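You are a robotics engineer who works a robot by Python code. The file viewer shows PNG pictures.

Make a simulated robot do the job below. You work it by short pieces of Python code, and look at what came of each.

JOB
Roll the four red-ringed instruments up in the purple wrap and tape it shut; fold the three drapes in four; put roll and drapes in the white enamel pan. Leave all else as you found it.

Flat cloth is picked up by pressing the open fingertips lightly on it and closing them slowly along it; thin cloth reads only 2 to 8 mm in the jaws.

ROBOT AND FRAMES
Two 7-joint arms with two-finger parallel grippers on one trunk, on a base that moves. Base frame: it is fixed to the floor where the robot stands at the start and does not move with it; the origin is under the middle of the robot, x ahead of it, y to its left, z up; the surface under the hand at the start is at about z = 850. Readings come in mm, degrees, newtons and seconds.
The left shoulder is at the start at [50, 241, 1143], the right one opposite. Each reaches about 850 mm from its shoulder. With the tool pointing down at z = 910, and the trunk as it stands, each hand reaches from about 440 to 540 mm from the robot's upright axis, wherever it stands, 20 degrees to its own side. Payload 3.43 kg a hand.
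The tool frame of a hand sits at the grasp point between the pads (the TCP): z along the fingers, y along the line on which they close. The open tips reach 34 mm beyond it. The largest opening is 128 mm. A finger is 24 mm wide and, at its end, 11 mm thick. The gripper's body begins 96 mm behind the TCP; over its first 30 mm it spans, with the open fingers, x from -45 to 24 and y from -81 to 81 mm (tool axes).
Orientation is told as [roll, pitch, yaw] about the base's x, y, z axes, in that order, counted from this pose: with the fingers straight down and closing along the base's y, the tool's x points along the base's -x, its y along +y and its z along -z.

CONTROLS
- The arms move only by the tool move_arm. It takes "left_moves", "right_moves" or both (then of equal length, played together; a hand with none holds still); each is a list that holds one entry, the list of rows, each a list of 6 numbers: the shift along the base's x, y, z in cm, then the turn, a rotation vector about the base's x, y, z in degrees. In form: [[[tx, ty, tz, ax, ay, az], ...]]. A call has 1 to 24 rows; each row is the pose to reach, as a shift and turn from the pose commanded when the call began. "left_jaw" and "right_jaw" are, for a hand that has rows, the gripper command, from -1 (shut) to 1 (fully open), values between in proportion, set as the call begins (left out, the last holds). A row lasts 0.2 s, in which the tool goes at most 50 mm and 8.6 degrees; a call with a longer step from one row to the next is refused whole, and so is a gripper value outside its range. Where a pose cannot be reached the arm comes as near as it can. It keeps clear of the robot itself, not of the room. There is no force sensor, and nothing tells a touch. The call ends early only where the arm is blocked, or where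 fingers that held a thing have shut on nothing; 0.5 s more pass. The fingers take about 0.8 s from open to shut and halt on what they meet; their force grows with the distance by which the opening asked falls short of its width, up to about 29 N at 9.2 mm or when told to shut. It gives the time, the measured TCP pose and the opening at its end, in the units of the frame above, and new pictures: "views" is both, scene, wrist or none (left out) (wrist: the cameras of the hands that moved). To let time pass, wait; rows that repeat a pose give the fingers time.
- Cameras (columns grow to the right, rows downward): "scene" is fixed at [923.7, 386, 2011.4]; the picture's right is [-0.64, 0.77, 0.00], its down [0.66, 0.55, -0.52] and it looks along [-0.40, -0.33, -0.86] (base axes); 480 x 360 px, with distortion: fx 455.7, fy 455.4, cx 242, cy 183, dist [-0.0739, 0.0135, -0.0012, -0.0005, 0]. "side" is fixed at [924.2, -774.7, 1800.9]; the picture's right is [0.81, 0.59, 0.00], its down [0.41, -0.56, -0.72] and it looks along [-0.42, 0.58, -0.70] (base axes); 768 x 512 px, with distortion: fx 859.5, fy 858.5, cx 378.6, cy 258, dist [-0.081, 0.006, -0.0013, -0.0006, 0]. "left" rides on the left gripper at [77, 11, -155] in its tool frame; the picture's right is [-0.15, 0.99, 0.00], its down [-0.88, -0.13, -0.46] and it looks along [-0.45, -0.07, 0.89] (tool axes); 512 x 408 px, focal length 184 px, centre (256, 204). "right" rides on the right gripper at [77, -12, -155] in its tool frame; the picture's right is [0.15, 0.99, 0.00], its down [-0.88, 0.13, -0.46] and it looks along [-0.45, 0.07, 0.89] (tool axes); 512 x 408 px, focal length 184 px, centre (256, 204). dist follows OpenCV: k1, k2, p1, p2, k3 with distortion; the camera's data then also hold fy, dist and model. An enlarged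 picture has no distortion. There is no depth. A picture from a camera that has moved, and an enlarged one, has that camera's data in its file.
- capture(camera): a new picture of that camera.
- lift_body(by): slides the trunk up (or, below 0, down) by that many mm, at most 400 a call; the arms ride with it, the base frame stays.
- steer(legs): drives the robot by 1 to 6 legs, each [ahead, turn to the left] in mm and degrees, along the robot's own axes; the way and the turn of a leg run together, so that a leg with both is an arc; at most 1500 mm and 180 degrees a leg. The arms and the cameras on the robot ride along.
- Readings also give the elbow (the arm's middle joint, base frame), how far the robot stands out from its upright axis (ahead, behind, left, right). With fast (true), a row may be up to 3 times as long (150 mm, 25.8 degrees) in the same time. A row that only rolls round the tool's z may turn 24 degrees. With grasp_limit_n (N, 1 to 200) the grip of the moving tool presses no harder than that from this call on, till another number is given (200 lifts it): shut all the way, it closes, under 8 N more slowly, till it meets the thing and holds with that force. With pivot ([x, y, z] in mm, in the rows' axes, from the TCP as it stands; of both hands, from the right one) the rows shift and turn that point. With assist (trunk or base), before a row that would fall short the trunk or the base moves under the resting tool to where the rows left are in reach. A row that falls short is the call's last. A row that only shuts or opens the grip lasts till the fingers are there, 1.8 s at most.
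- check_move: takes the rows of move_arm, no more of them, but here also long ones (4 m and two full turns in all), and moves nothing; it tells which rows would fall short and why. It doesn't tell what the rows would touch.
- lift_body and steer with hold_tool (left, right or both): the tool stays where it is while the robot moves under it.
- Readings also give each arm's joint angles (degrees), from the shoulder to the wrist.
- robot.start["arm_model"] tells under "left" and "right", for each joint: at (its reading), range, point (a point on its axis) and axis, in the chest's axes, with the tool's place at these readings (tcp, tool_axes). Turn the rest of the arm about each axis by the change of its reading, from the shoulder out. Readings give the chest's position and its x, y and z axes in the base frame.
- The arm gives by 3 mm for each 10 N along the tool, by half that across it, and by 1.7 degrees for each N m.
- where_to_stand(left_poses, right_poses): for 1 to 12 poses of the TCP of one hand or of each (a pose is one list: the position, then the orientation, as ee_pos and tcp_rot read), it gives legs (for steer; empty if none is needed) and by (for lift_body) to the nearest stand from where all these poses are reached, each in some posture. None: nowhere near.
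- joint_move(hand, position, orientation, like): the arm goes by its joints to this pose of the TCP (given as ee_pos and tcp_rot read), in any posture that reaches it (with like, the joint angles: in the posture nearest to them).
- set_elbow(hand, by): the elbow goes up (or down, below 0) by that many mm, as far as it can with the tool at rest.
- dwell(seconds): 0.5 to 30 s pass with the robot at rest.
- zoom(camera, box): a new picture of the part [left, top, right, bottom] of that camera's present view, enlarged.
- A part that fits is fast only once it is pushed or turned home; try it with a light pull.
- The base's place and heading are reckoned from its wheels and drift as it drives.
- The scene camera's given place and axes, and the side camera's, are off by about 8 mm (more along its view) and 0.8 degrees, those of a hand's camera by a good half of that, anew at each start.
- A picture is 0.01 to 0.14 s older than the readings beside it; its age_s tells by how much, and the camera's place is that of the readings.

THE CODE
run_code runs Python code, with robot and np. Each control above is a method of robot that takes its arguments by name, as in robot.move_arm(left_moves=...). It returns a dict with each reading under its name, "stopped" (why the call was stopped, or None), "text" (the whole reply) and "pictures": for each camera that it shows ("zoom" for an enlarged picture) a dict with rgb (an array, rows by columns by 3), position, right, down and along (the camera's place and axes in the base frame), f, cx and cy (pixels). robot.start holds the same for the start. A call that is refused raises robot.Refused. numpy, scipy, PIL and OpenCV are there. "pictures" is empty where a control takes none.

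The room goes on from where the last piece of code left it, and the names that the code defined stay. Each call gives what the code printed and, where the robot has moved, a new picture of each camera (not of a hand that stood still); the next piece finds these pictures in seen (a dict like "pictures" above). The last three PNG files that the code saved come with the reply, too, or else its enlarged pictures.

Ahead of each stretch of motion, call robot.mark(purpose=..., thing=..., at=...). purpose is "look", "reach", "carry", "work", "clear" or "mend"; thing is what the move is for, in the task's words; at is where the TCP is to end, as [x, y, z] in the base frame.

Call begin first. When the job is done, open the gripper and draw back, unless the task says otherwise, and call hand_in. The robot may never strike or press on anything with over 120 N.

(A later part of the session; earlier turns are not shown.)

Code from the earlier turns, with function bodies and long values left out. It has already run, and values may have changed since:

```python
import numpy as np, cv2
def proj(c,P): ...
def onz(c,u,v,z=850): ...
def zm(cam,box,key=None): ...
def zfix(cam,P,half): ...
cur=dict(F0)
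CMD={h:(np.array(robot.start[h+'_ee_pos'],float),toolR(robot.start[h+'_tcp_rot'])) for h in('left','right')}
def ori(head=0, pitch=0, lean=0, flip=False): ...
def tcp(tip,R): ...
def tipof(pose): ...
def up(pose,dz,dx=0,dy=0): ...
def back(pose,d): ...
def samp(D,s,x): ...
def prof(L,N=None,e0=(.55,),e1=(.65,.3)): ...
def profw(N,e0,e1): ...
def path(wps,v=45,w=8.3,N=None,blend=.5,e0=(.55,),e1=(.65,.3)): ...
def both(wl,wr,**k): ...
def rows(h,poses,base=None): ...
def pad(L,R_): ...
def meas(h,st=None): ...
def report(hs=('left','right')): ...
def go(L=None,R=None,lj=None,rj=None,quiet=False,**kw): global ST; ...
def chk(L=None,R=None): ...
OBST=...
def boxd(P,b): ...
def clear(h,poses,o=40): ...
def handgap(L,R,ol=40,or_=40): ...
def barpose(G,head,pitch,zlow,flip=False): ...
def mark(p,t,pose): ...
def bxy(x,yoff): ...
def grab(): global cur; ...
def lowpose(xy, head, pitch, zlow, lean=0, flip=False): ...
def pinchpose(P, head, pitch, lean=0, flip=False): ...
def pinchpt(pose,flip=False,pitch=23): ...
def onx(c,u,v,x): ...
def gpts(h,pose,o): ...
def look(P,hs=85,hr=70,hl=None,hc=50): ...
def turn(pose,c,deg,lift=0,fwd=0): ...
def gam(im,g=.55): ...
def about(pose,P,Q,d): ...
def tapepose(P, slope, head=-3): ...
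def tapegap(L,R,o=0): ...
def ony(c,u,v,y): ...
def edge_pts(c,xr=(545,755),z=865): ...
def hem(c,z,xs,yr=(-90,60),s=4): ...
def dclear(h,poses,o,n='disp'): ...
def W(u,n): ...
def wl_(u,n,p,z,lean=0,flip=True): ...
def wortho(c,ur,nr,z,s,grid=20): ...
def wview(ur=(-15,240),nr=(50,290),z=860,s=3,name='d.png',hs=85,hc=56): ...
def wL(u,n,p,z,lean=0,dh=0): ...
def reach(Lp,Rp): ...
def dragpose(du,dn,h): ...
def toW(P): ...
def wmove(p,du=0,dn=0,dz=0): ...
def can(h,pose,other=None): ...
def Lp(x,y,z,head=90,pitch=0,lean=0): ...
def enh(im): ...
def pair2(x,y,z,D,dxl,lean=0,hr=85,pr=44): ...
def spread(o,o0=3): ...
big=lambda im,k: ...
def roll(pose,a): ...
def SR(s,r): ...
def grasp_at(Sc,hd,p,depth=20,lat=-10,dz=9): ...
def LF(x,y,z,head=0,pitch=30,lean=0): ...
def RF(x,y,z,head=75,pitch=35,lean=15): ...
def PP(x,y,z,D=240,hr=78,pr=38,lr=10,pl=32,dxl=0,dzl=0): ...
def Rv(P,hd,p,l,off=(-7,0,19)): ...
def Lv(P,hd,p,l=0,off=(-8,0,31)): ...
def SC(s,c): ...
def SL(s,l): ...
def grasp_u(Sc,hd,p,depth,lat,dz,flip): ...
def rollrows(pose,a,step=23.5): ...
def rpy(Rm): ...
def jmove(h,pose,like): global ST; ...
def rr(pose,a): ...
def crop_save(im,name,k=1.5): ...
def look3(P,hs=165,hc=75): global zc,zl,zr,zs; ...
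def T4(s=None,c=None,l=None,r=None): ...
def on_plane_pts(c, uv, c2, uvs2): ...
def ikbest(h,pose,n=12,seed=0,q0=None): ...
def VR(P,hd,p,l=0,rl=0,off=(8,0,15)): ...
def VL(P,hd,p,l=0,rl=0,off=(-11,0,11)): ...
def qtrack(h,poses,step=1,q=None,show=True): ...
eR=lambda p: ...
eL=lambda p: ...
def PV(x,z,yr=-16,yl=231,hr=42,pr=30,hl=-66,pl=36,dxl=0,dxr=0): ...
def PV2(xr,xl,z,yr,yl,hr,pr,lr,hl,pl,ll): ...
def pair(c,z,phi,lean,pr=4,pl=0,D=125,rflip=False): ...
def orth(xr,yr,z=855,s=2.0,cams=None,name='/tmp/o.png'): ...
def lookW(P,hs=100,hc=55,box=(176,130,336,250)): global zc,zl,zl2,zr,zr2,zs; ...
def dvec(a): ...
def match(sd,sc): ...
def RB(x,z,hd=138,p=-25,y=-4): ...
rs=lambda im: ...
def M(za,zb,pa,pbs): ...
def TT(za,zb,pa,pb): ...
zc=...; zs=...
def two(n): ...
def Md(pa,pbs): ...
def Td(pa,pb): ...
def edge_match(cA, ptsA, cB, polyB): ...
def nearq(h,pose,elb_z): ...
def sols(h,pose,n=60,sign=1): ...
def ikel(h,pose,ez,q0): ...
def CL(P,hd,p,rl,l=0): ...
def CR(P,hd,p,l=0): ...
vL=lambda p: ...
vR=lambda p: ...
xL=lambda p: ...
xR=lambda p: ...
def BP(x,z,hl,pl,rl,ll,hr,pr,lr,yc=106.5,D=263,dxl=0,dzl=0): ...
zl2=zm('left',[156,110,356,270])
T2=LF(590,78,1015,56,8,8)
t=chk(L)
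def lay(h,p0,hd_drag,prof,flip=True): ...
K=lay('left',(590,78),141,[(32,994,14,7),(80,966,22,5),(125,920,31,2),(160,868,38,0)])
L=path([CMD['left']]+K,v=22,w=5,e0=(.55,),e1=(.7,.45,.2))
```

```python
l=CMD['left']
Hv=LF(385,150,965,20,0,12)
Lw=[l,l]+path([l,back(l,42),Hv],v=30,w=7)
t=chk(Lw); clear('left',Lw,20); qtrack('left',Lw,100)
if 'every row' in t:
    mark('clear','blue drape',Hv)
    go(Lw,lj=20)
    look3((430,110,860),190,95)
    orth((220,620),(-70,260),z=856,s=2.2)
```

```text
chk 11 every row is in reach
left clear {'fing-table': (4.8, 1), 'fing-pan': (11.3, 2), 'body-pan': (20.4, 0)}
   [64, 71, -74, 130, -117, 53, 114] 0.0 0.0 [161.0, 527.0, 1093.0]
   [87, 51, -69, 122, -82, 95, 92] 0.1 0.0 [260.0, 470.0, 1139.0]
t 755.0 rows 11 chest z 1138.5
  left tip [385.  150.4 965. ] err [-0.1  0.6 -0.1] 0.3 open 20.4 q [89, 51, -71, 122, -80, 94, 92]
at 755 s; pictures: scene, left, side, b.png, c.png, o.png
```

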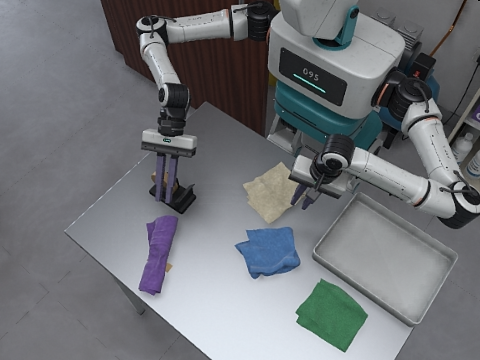

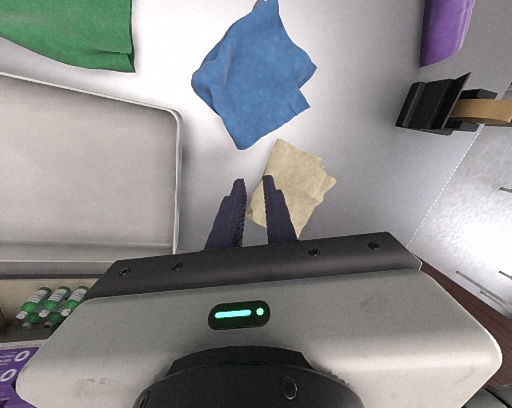

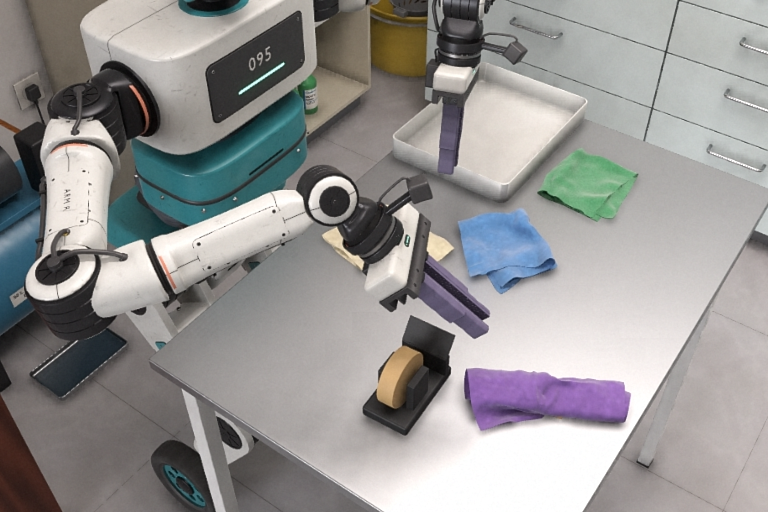

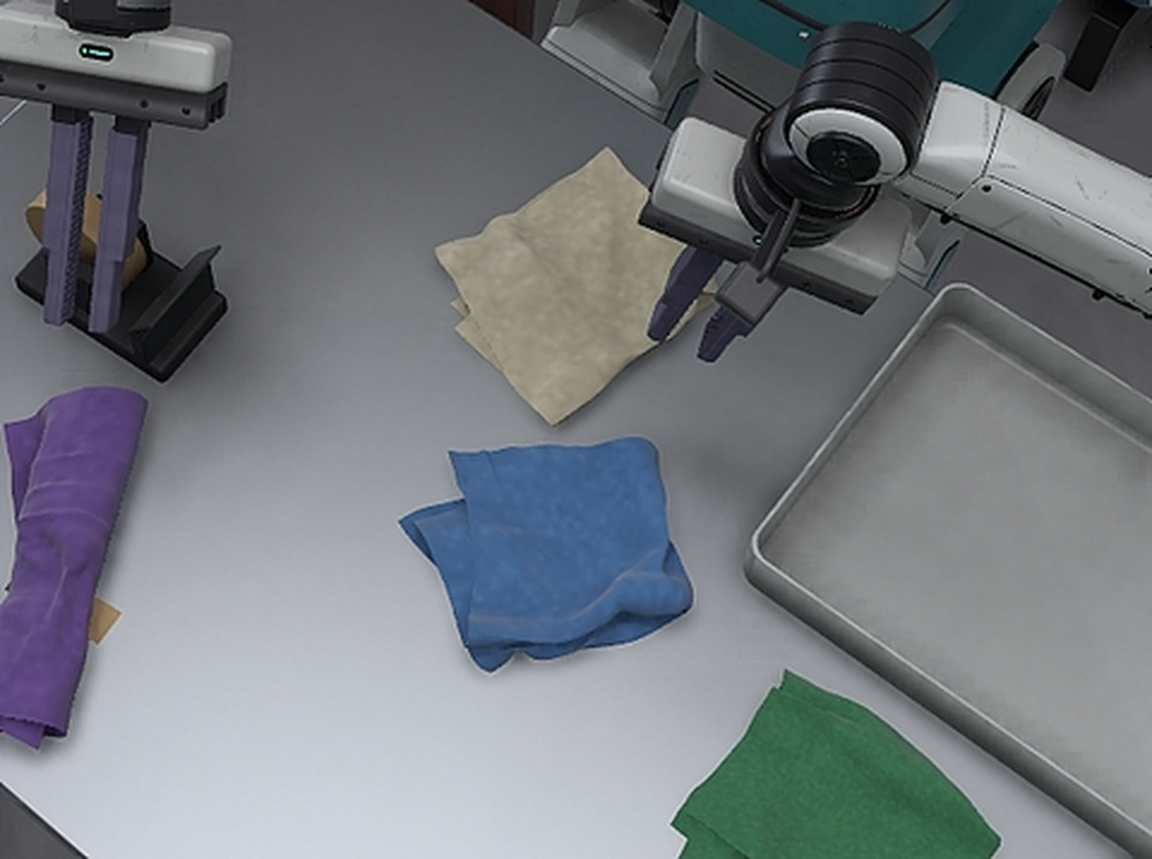

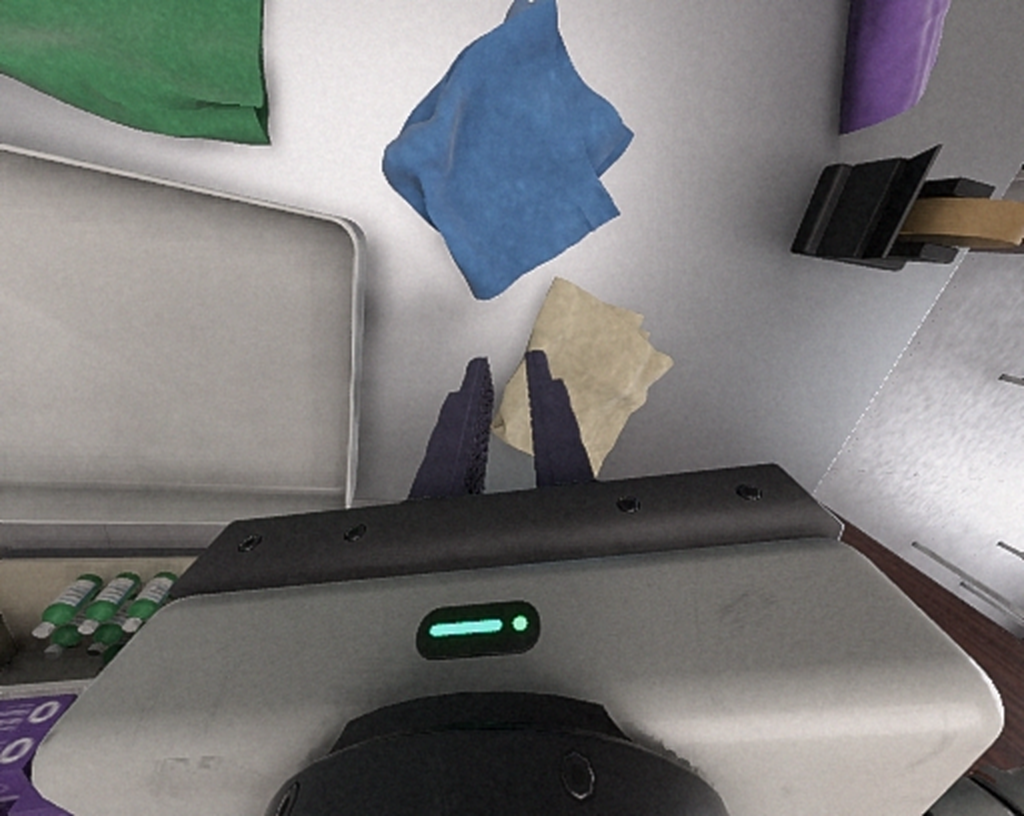

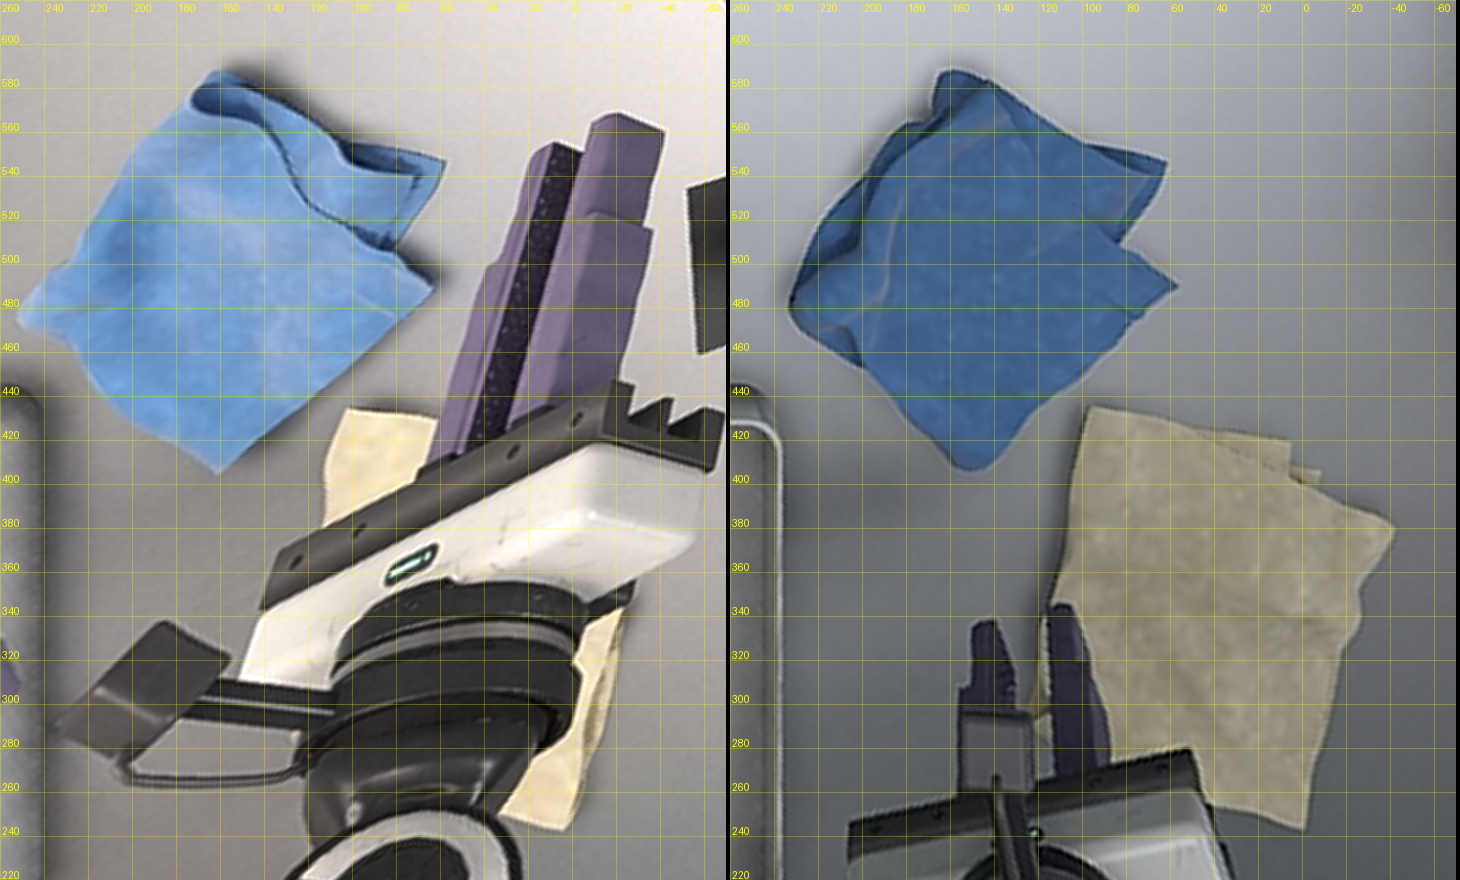

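```python
OBST['blue']=((405,590),(55,240),(850,882))
Hb=LF(272,60,884,-109,0,-4)
L=path([CMD['left'],LF(320,95,945,-50,0,2),LF(275,62,905,-104,0,-4),Hb],v=40,w=8.4,e1=(.6,.3))
t=chk(L); qtrack('left',L,4); clear('left',L,38)
```

```text
chk 18 every row is in reach
   [89, 50, -71, 122, -81, 94, 89] 0.1 0.0 [262.0, 468.0, 1145.0]
   [89, 43, -72, 123, -80, 98, 66] 0.2 0.0 [290.0, 438.0, 1144.0]
   [89, 35, -74, 125, -81, 101, 45] 0.2 0.0 [316.0, 402.0, 1142.0]
   [87, 29, -76, 130, -85, 101, 23] 0.2 0.0 [332.0, 372.0, 1134.0]
   [84, 24, -80, 135, -93, 99, 3] 0.0 0.0 [339.0, 351.0, 1117.0]
   [83, 24, -82, 135, -95, 98, 1] 0.2 0.0 [339.0, 352.0, 1111.0]
left clear {'fing-beige': (9.9, 17)}
at 755 s; pictures: scene, side
```

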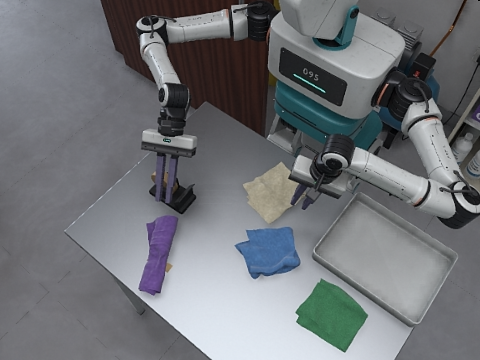

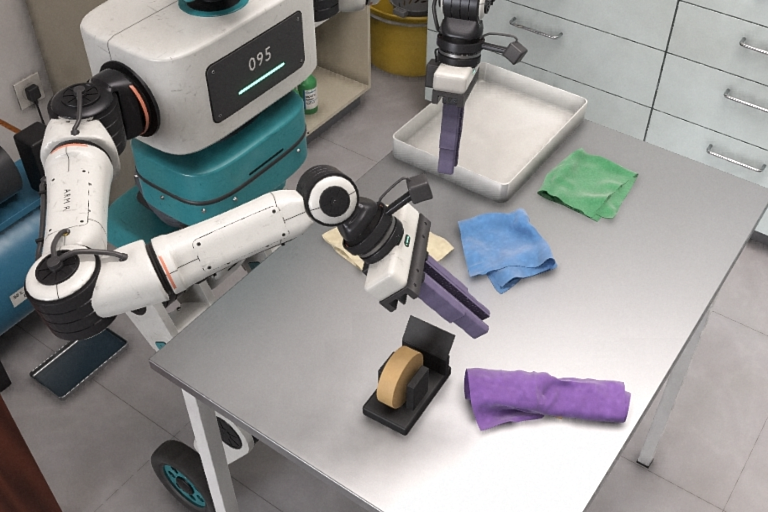

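```python
mark('reach','beige drape',Hb)
go(L,lj=38)
lookW((270,62,858),80,45)
orth((220,340),(-20,140),z=856,s=4.5,cams=(zs,zc,zl2))
```

```text
t 759.1 rows 18 chest z 1137.5
  left tip [272.1  60.3 883.9] err [ 0.   0.2 -0.1] 0.1 open 38.1 q [86, 25, -83, 135, -93, 96, 1]
at 759 s; pictures: scene, left, side, a.png, b.png, c.png
```

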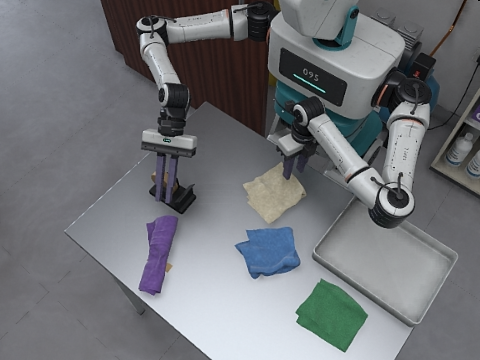

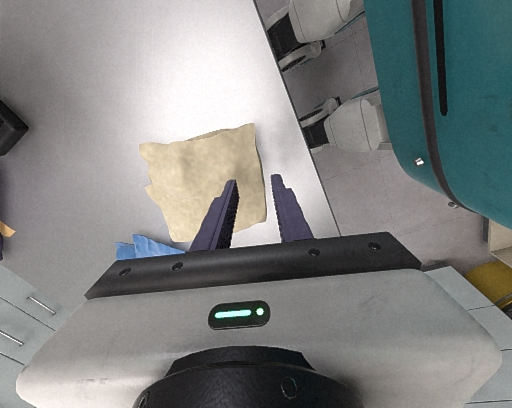

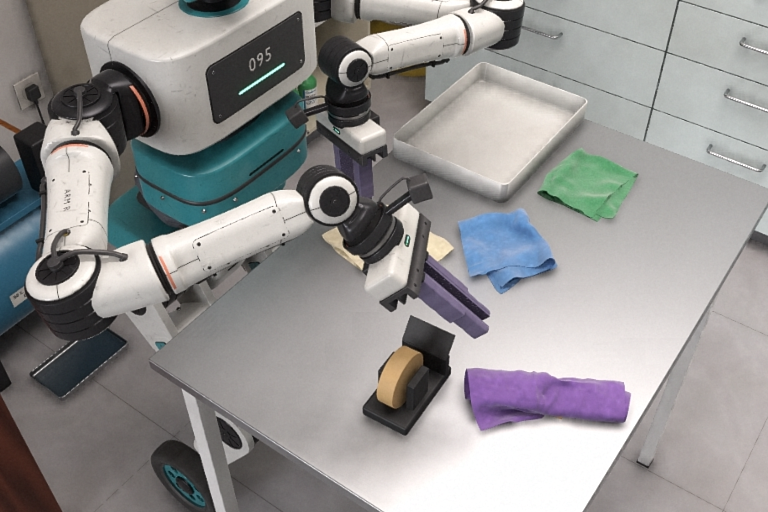

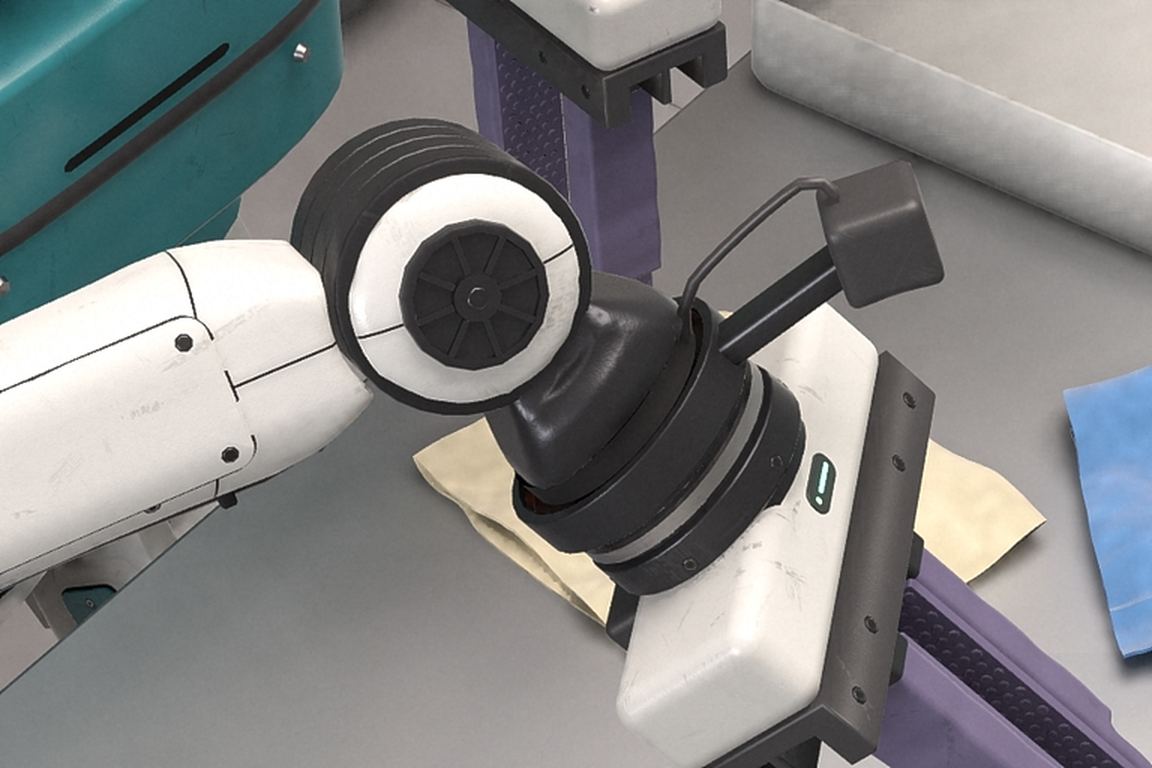

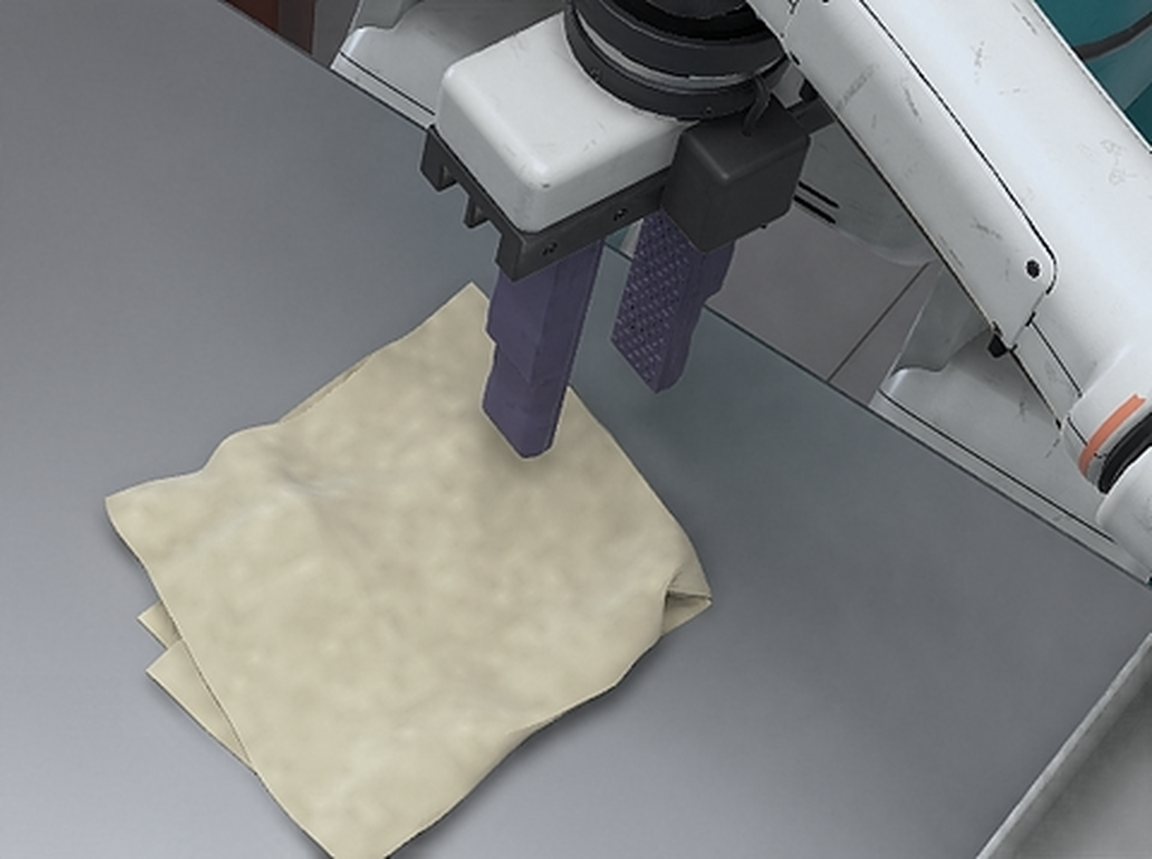

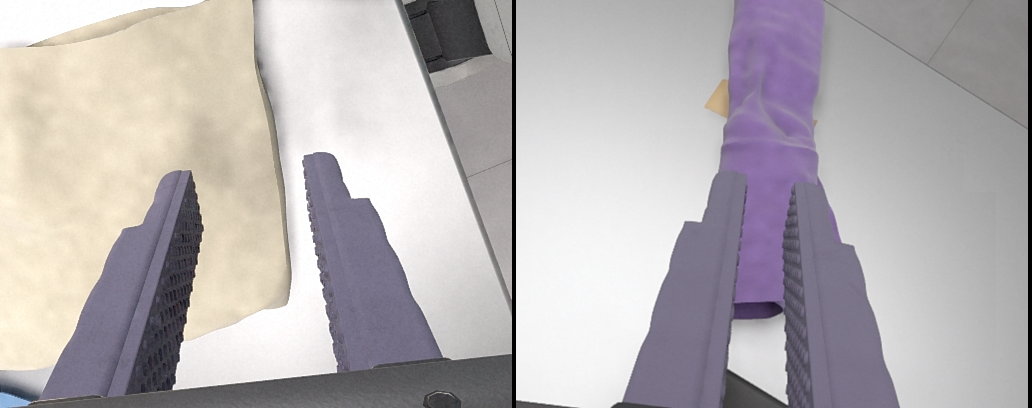

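```python
pts=[onz(zl2,u,v,856) for u,v in ((268,120),(278,170),(284,220),(289,270))]
n=np.array([np.cos(np.radians(-19)),np.sin(np.radians(-19))]); tip=tipof(CMD['left'])
for p in pts: print(p.round(1),'inward',round((p[:2]-tip[:2])@n,1),'along',round((p[:2]-tip[:2])@np.array([-n[1],n[0]]),1))
inw=np.mean([(p[:2]-tip[:2])@n for p in pts[1:3]])
c=tip[:2]+n*(inw+13.5)
Gs=LF(c[0],c[1],852.2,-109,0,-4); print(tipof(Gs).round(1))
L=path([CMD['left'],Gs],v=16,e1=(.6,.3))
if abs(inw+13.5)<6:
    mark('reach','beige drape',Gs)
    go(L)
    go(lj=0,grasp_limit_n=7.5)
    lookW((270,62,865),80,40)
    crop_save(gam(zl2['rgb'],1.3),'/tmp/c.png',2)
```

```text
[259.6  43.1 856. ] inward -6.2 along -20.1
[265.   62.3 856. ] inward -7.4 along -0.2
[272.2  82.4 856. ] inward -7.1 along 21.2
[280.6 104.1 856. ] inward -6.3 along 44.5
[277.9  58.  852.2]
at 759 s; pictures: none, as the robot has not moved
```

```python
mark('reach','beige drape',Gs)
go(L)
go(lj=0,grasp_limit_n=7.5)
lookW((275,60,865),80,40)
crop_save(gam(zl2['rgb'],1.3),'/tmp/c.png',2)
```

```text
t 760.3 rows 4 chest z 1137.6
  left tip [278.   57.6 852.5] err [ 0.  -0.4  0.3] 0.2 open 38.1 q [83, 25, -88, 134, -99, 94, 0]
t 762.8 rows 1 chest z 1137.5
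  left tip [277.6  58.  853.4] err [-0.4  0.1  1.2] 0.2 open 11.1 q [83, 25, -88, 134, -99, 94, 0]
at 763 s; pictures: scene, left, side, a.png, b.png, c.png
```

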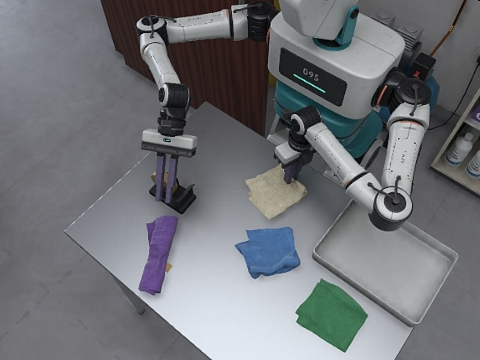

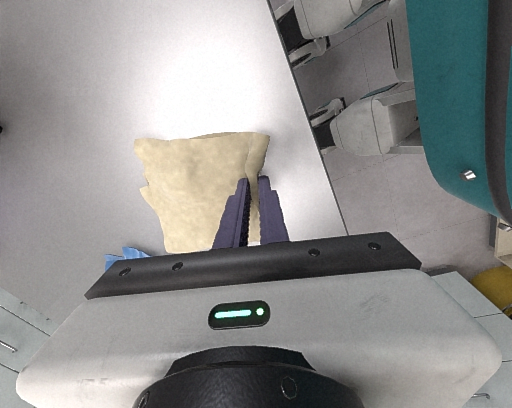

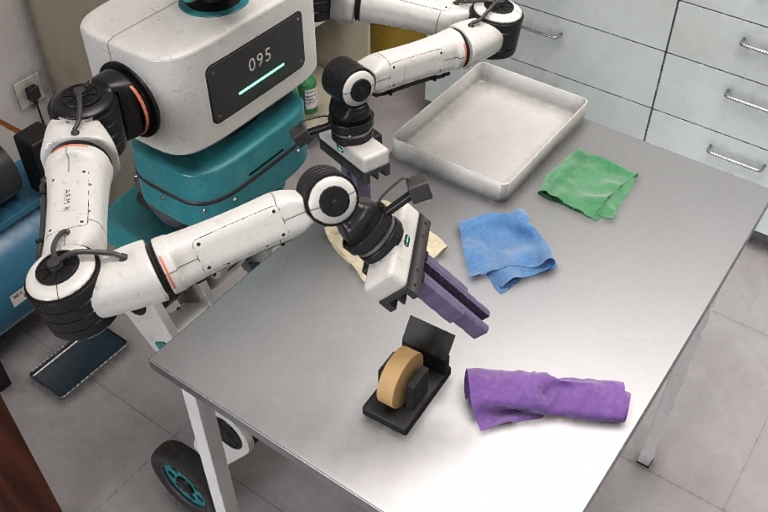

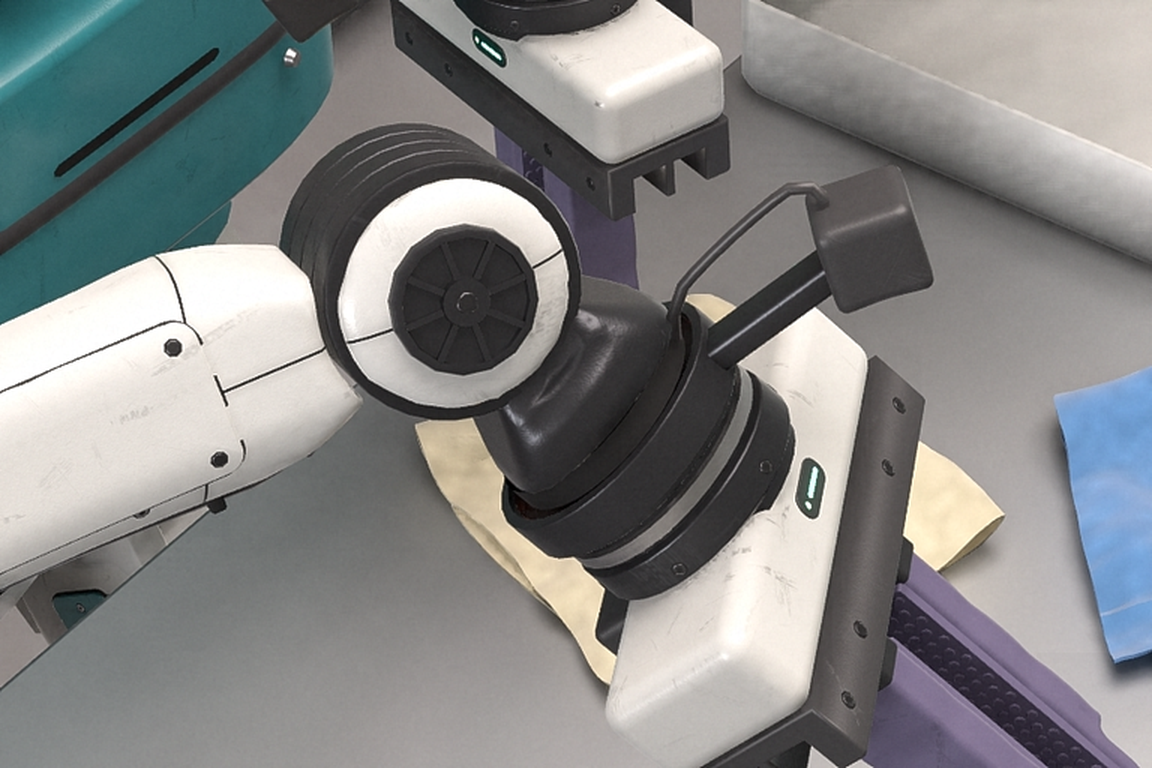

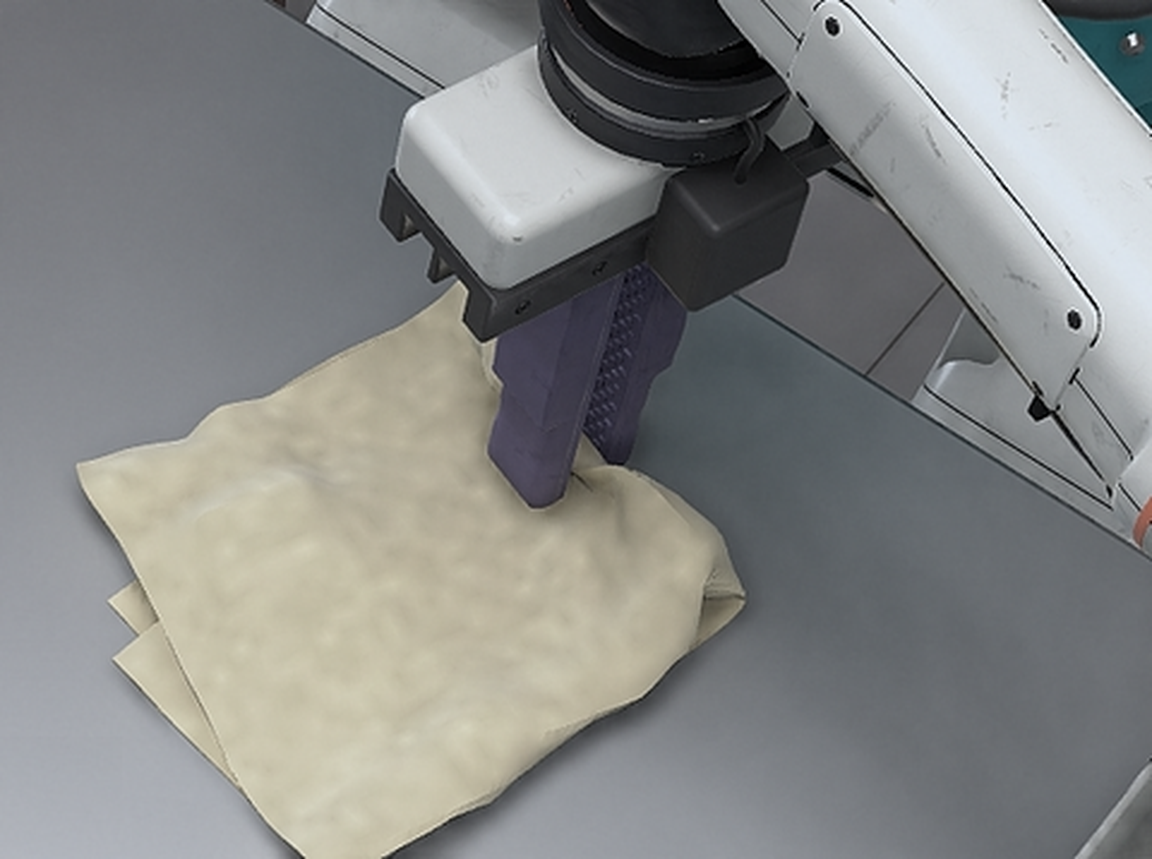

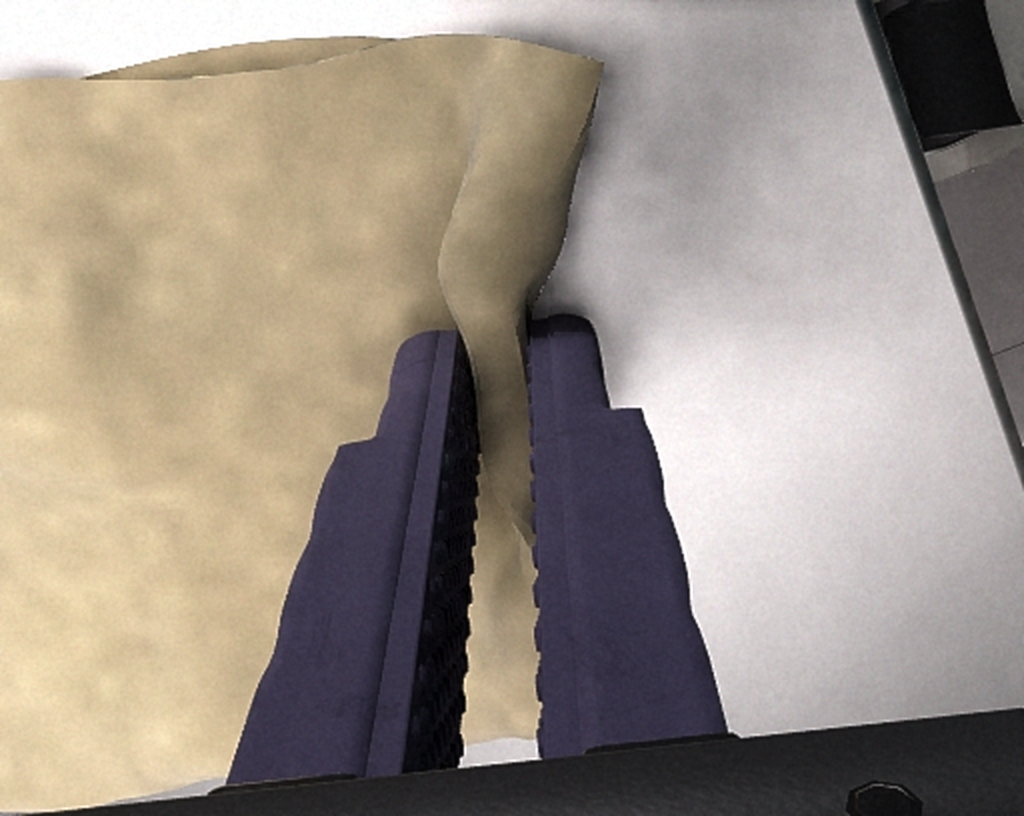

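```python
T=LF(350,90,1060,-80,0,0)
L=path([CMD['left'],LF(290,55,900,-109,0,-2),LF(335,50,985,-105,0,0),T],v=34,w=7,e0=(.4,.75),e1=(.7,.45,.2))
t=chk(L); qtrack('left',L,100)
if 'every row' in t:
    mark('carry','beige drape',T)
    go(L,lj=0,grasp_limit_n=15)
    look3((350,90,985),90,50)
    crop_save(cur['right']['rgb'],'/tmp/c.png',2)
```

```text
chk 10 every row is in reach
   [84, 25, -87, 133, -97, 94, -1] 0.0 0.0 [338.0, 353.0, 1113.0]
   [104, 28, -70, 110, -68, 110, 8] 0.0 0.0 [323.0, 369.0, 1220.0]
t 765.2 rows 10 chest z 1139.4
  left tip [ 349.6   90.  1060.5] err [-0.5  0.1  0.5] 0.2 open 8.5 q [114, 30, -80, 109, -62, 102, 4]
at 768 s; pictures: scene, left, side, a.png, b.png, c.png
```

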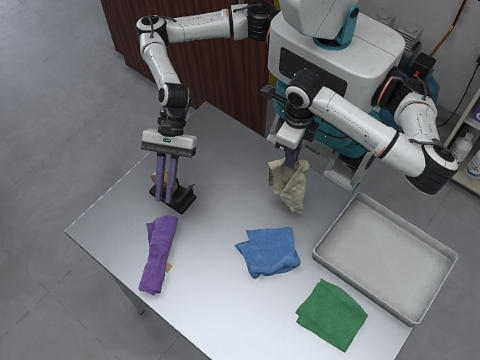

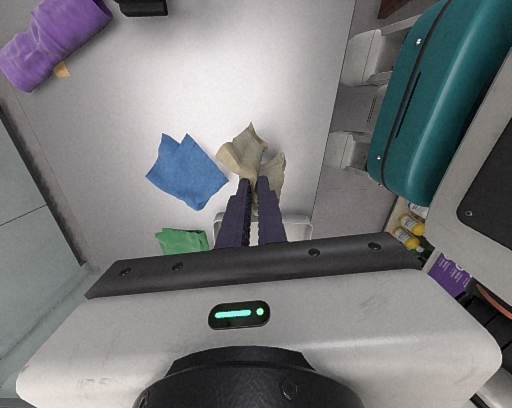

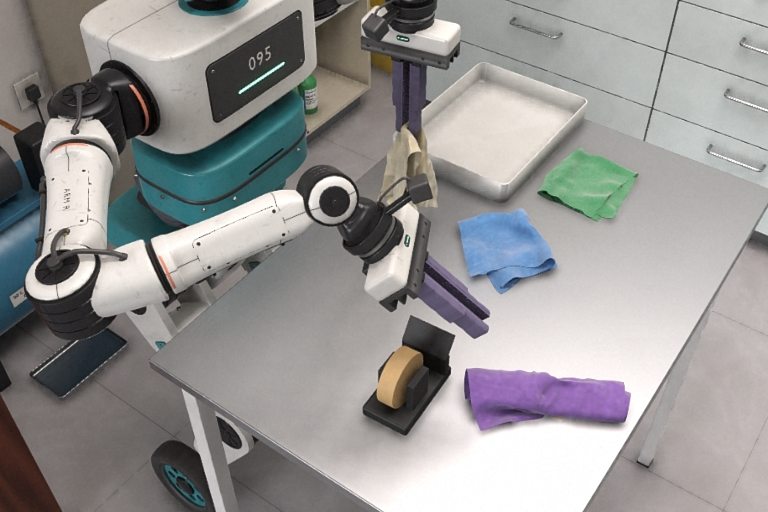

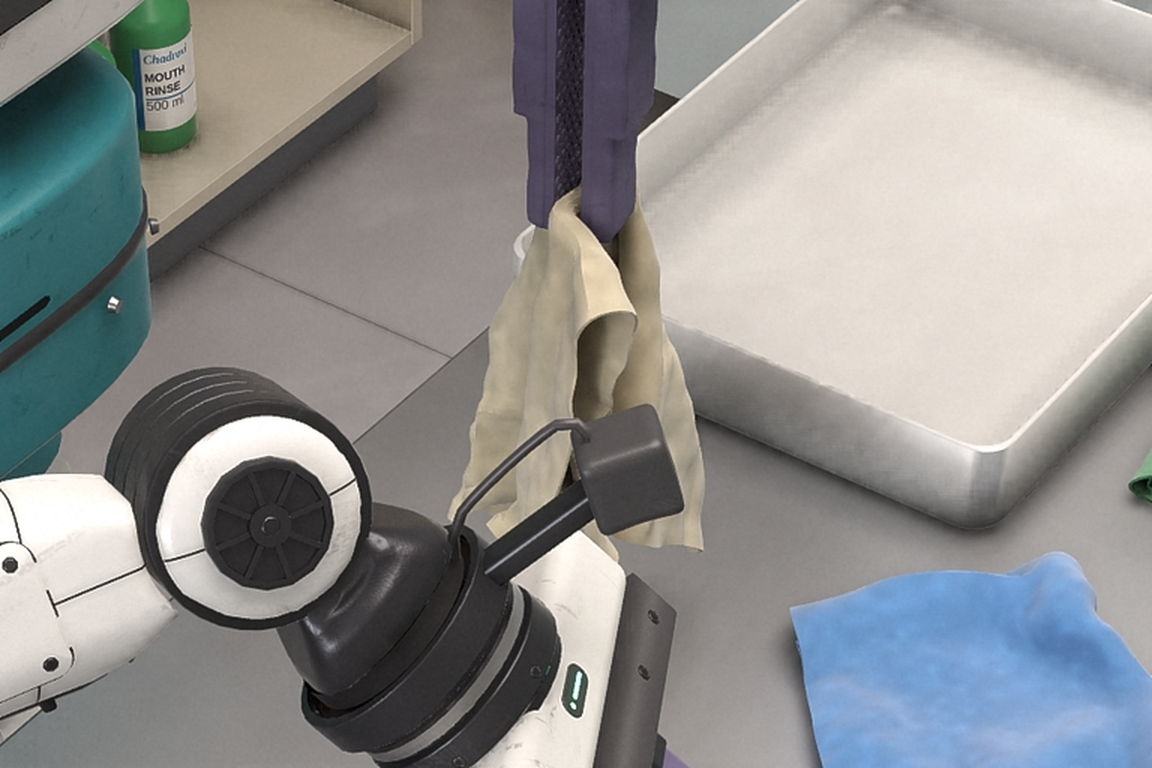

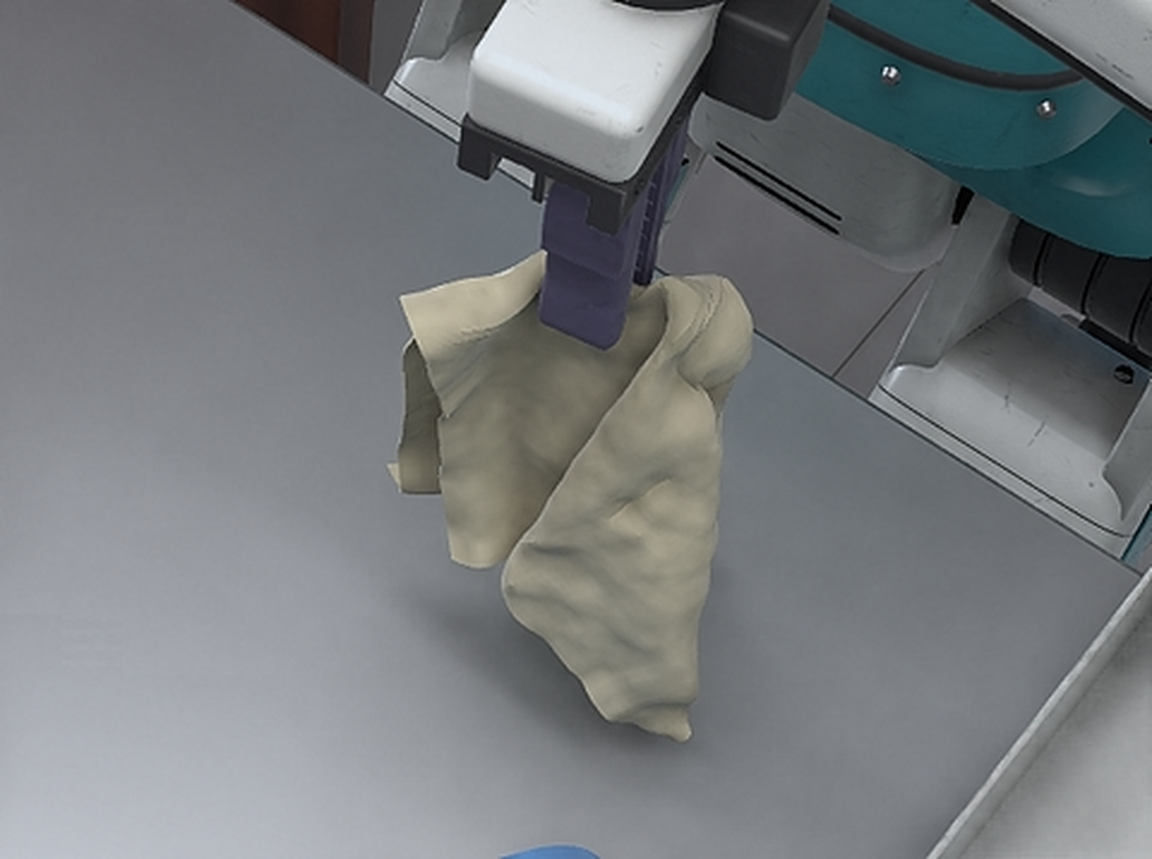

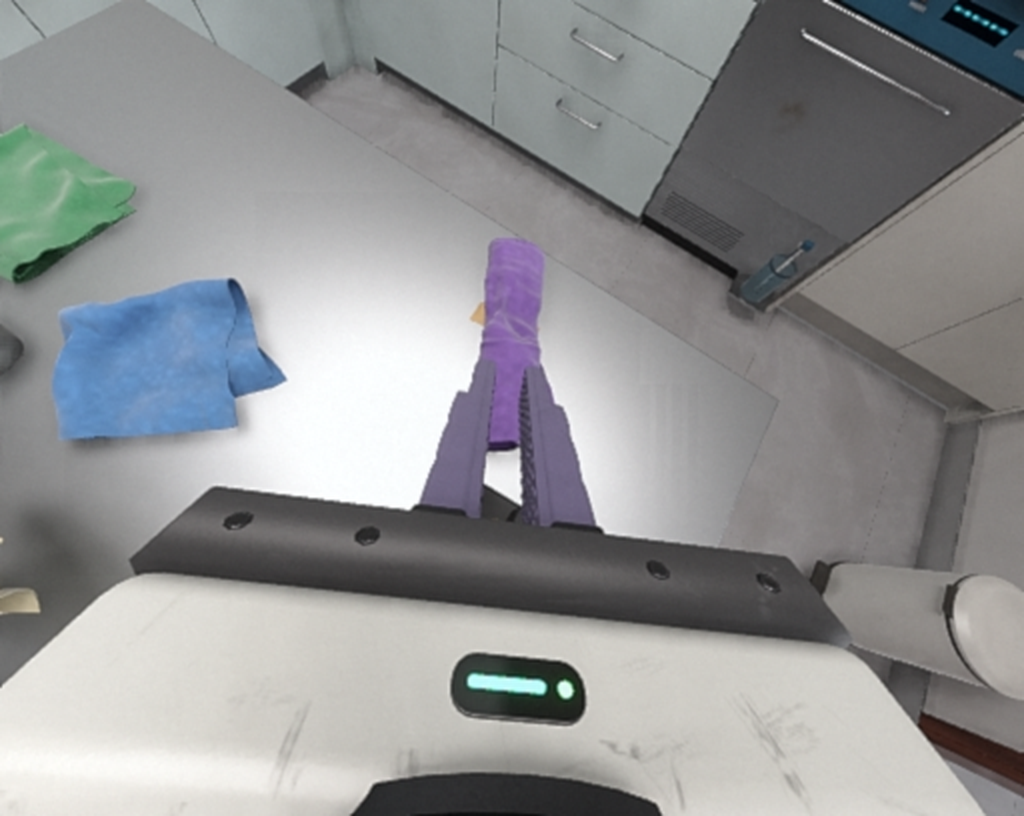

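```python
def PY(x,y,z,ln,hd=-180,pt=0): return LF(x,y,z,hd,pt,-ln if abs(hd)>90 else ln)
K=[LF(330,135,1045,-140,0,-2),PY(308,195,1012,6),PY(305,262,975,16),PY(305,330,955,27),PY(305,385,925,35),PY(305,408,870,38)]
L=path([CMD['left']]+K,v=26,w=7.5,e0=(.5,),e1=(.7,.45,.2))
chk(L); qtrack('left',L,3)
PANI=dict(x0=218,x1=430,y0=250,y1=555)
def panclear(h,poses,o):
    best={}
    for i,p in enumerate(poses):
        for k,P in gpts(h,p,o).items():
            # distance to the four walls (as thin boxes) and to the floor
            ds=[boxd(P,b) for b in (((205,219),(238,566),(850,902)),((429,442),(238,566),(850,902)),((205,442),(238,251),(850,902)),((205,442),(554,566),(850,902)))]
            d=min(ds)
            if d<best.get(k,(1e9,))[0]: best[k]=(round(float(d),1),i)
    zmin=min(gpts(h,p,o)['fing'][:,2].min() for p in poses)
    print('pan walls',best,'lowest finger z',round(zmin,1))
panclear('left',L,24)
zl2=zm('left',[196,110,316,230]); crop_save(gam(zl2['rgb'],.8),'/tmp/c.png',2)
zc2=zfix('scene',(325,400,880),100); zs2=zfix('side',(325,400,880),150)
orth((190,460),(220,590),z=900,s=2.2,cams=(zs2,zc2))
```

```text
chk 26 every row is in reach
   [113, 30, -80, 110, -63, 102, 1] 0.1 0.0 [303.0, 381.0, 1256.0]
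   [110, 34, -77, 115, -64, 104, -20] 0.0 0.1 [300.0, 398.0, 1240.0]
   [107, 38, -73, 119, -65, 105, -42] 0.0 0.1 [294.0, 416.0, 1223.0]
   [102, 44, -69, 124, -66, 106, -66] 0.0 0.0 [278.0, 445.0, 1199.0]
   [95, 55, -64, 129, -66, 105, -93] 0.0 0.0 [241.0, 484.0, 1170.0]
   [84, 78, -60, 132, -66, 96, -123] 0.0 0.0 [130.0, 541.0, 1144.0]
   [76, 97, -65, 123, -60, 87, -152] 0.0 0.0 [32.0, 551.0, 1156.0]
   [131, 105, -122, 109, -63, 95, -169] 0.1 0.0 [9.0, 545.0, 1093.0]
   [166, 123, -144, 103, -79, 112, -169] 6.4 2.8 [27.0, 509.0, 987.0]
   [166, 123, -144, 103, -80, 112, -169] 7.9 3.4 [26.0, 507.0, 984.0]
pan walls {'fing': (67.3, 25), 'body': (22.9, 25), 'cam': (82.1, 25), 'wrist': (87.2, 25)} lowest finger z 855.8
at 768 s; pictures: scene, side, c.png, o.png
```

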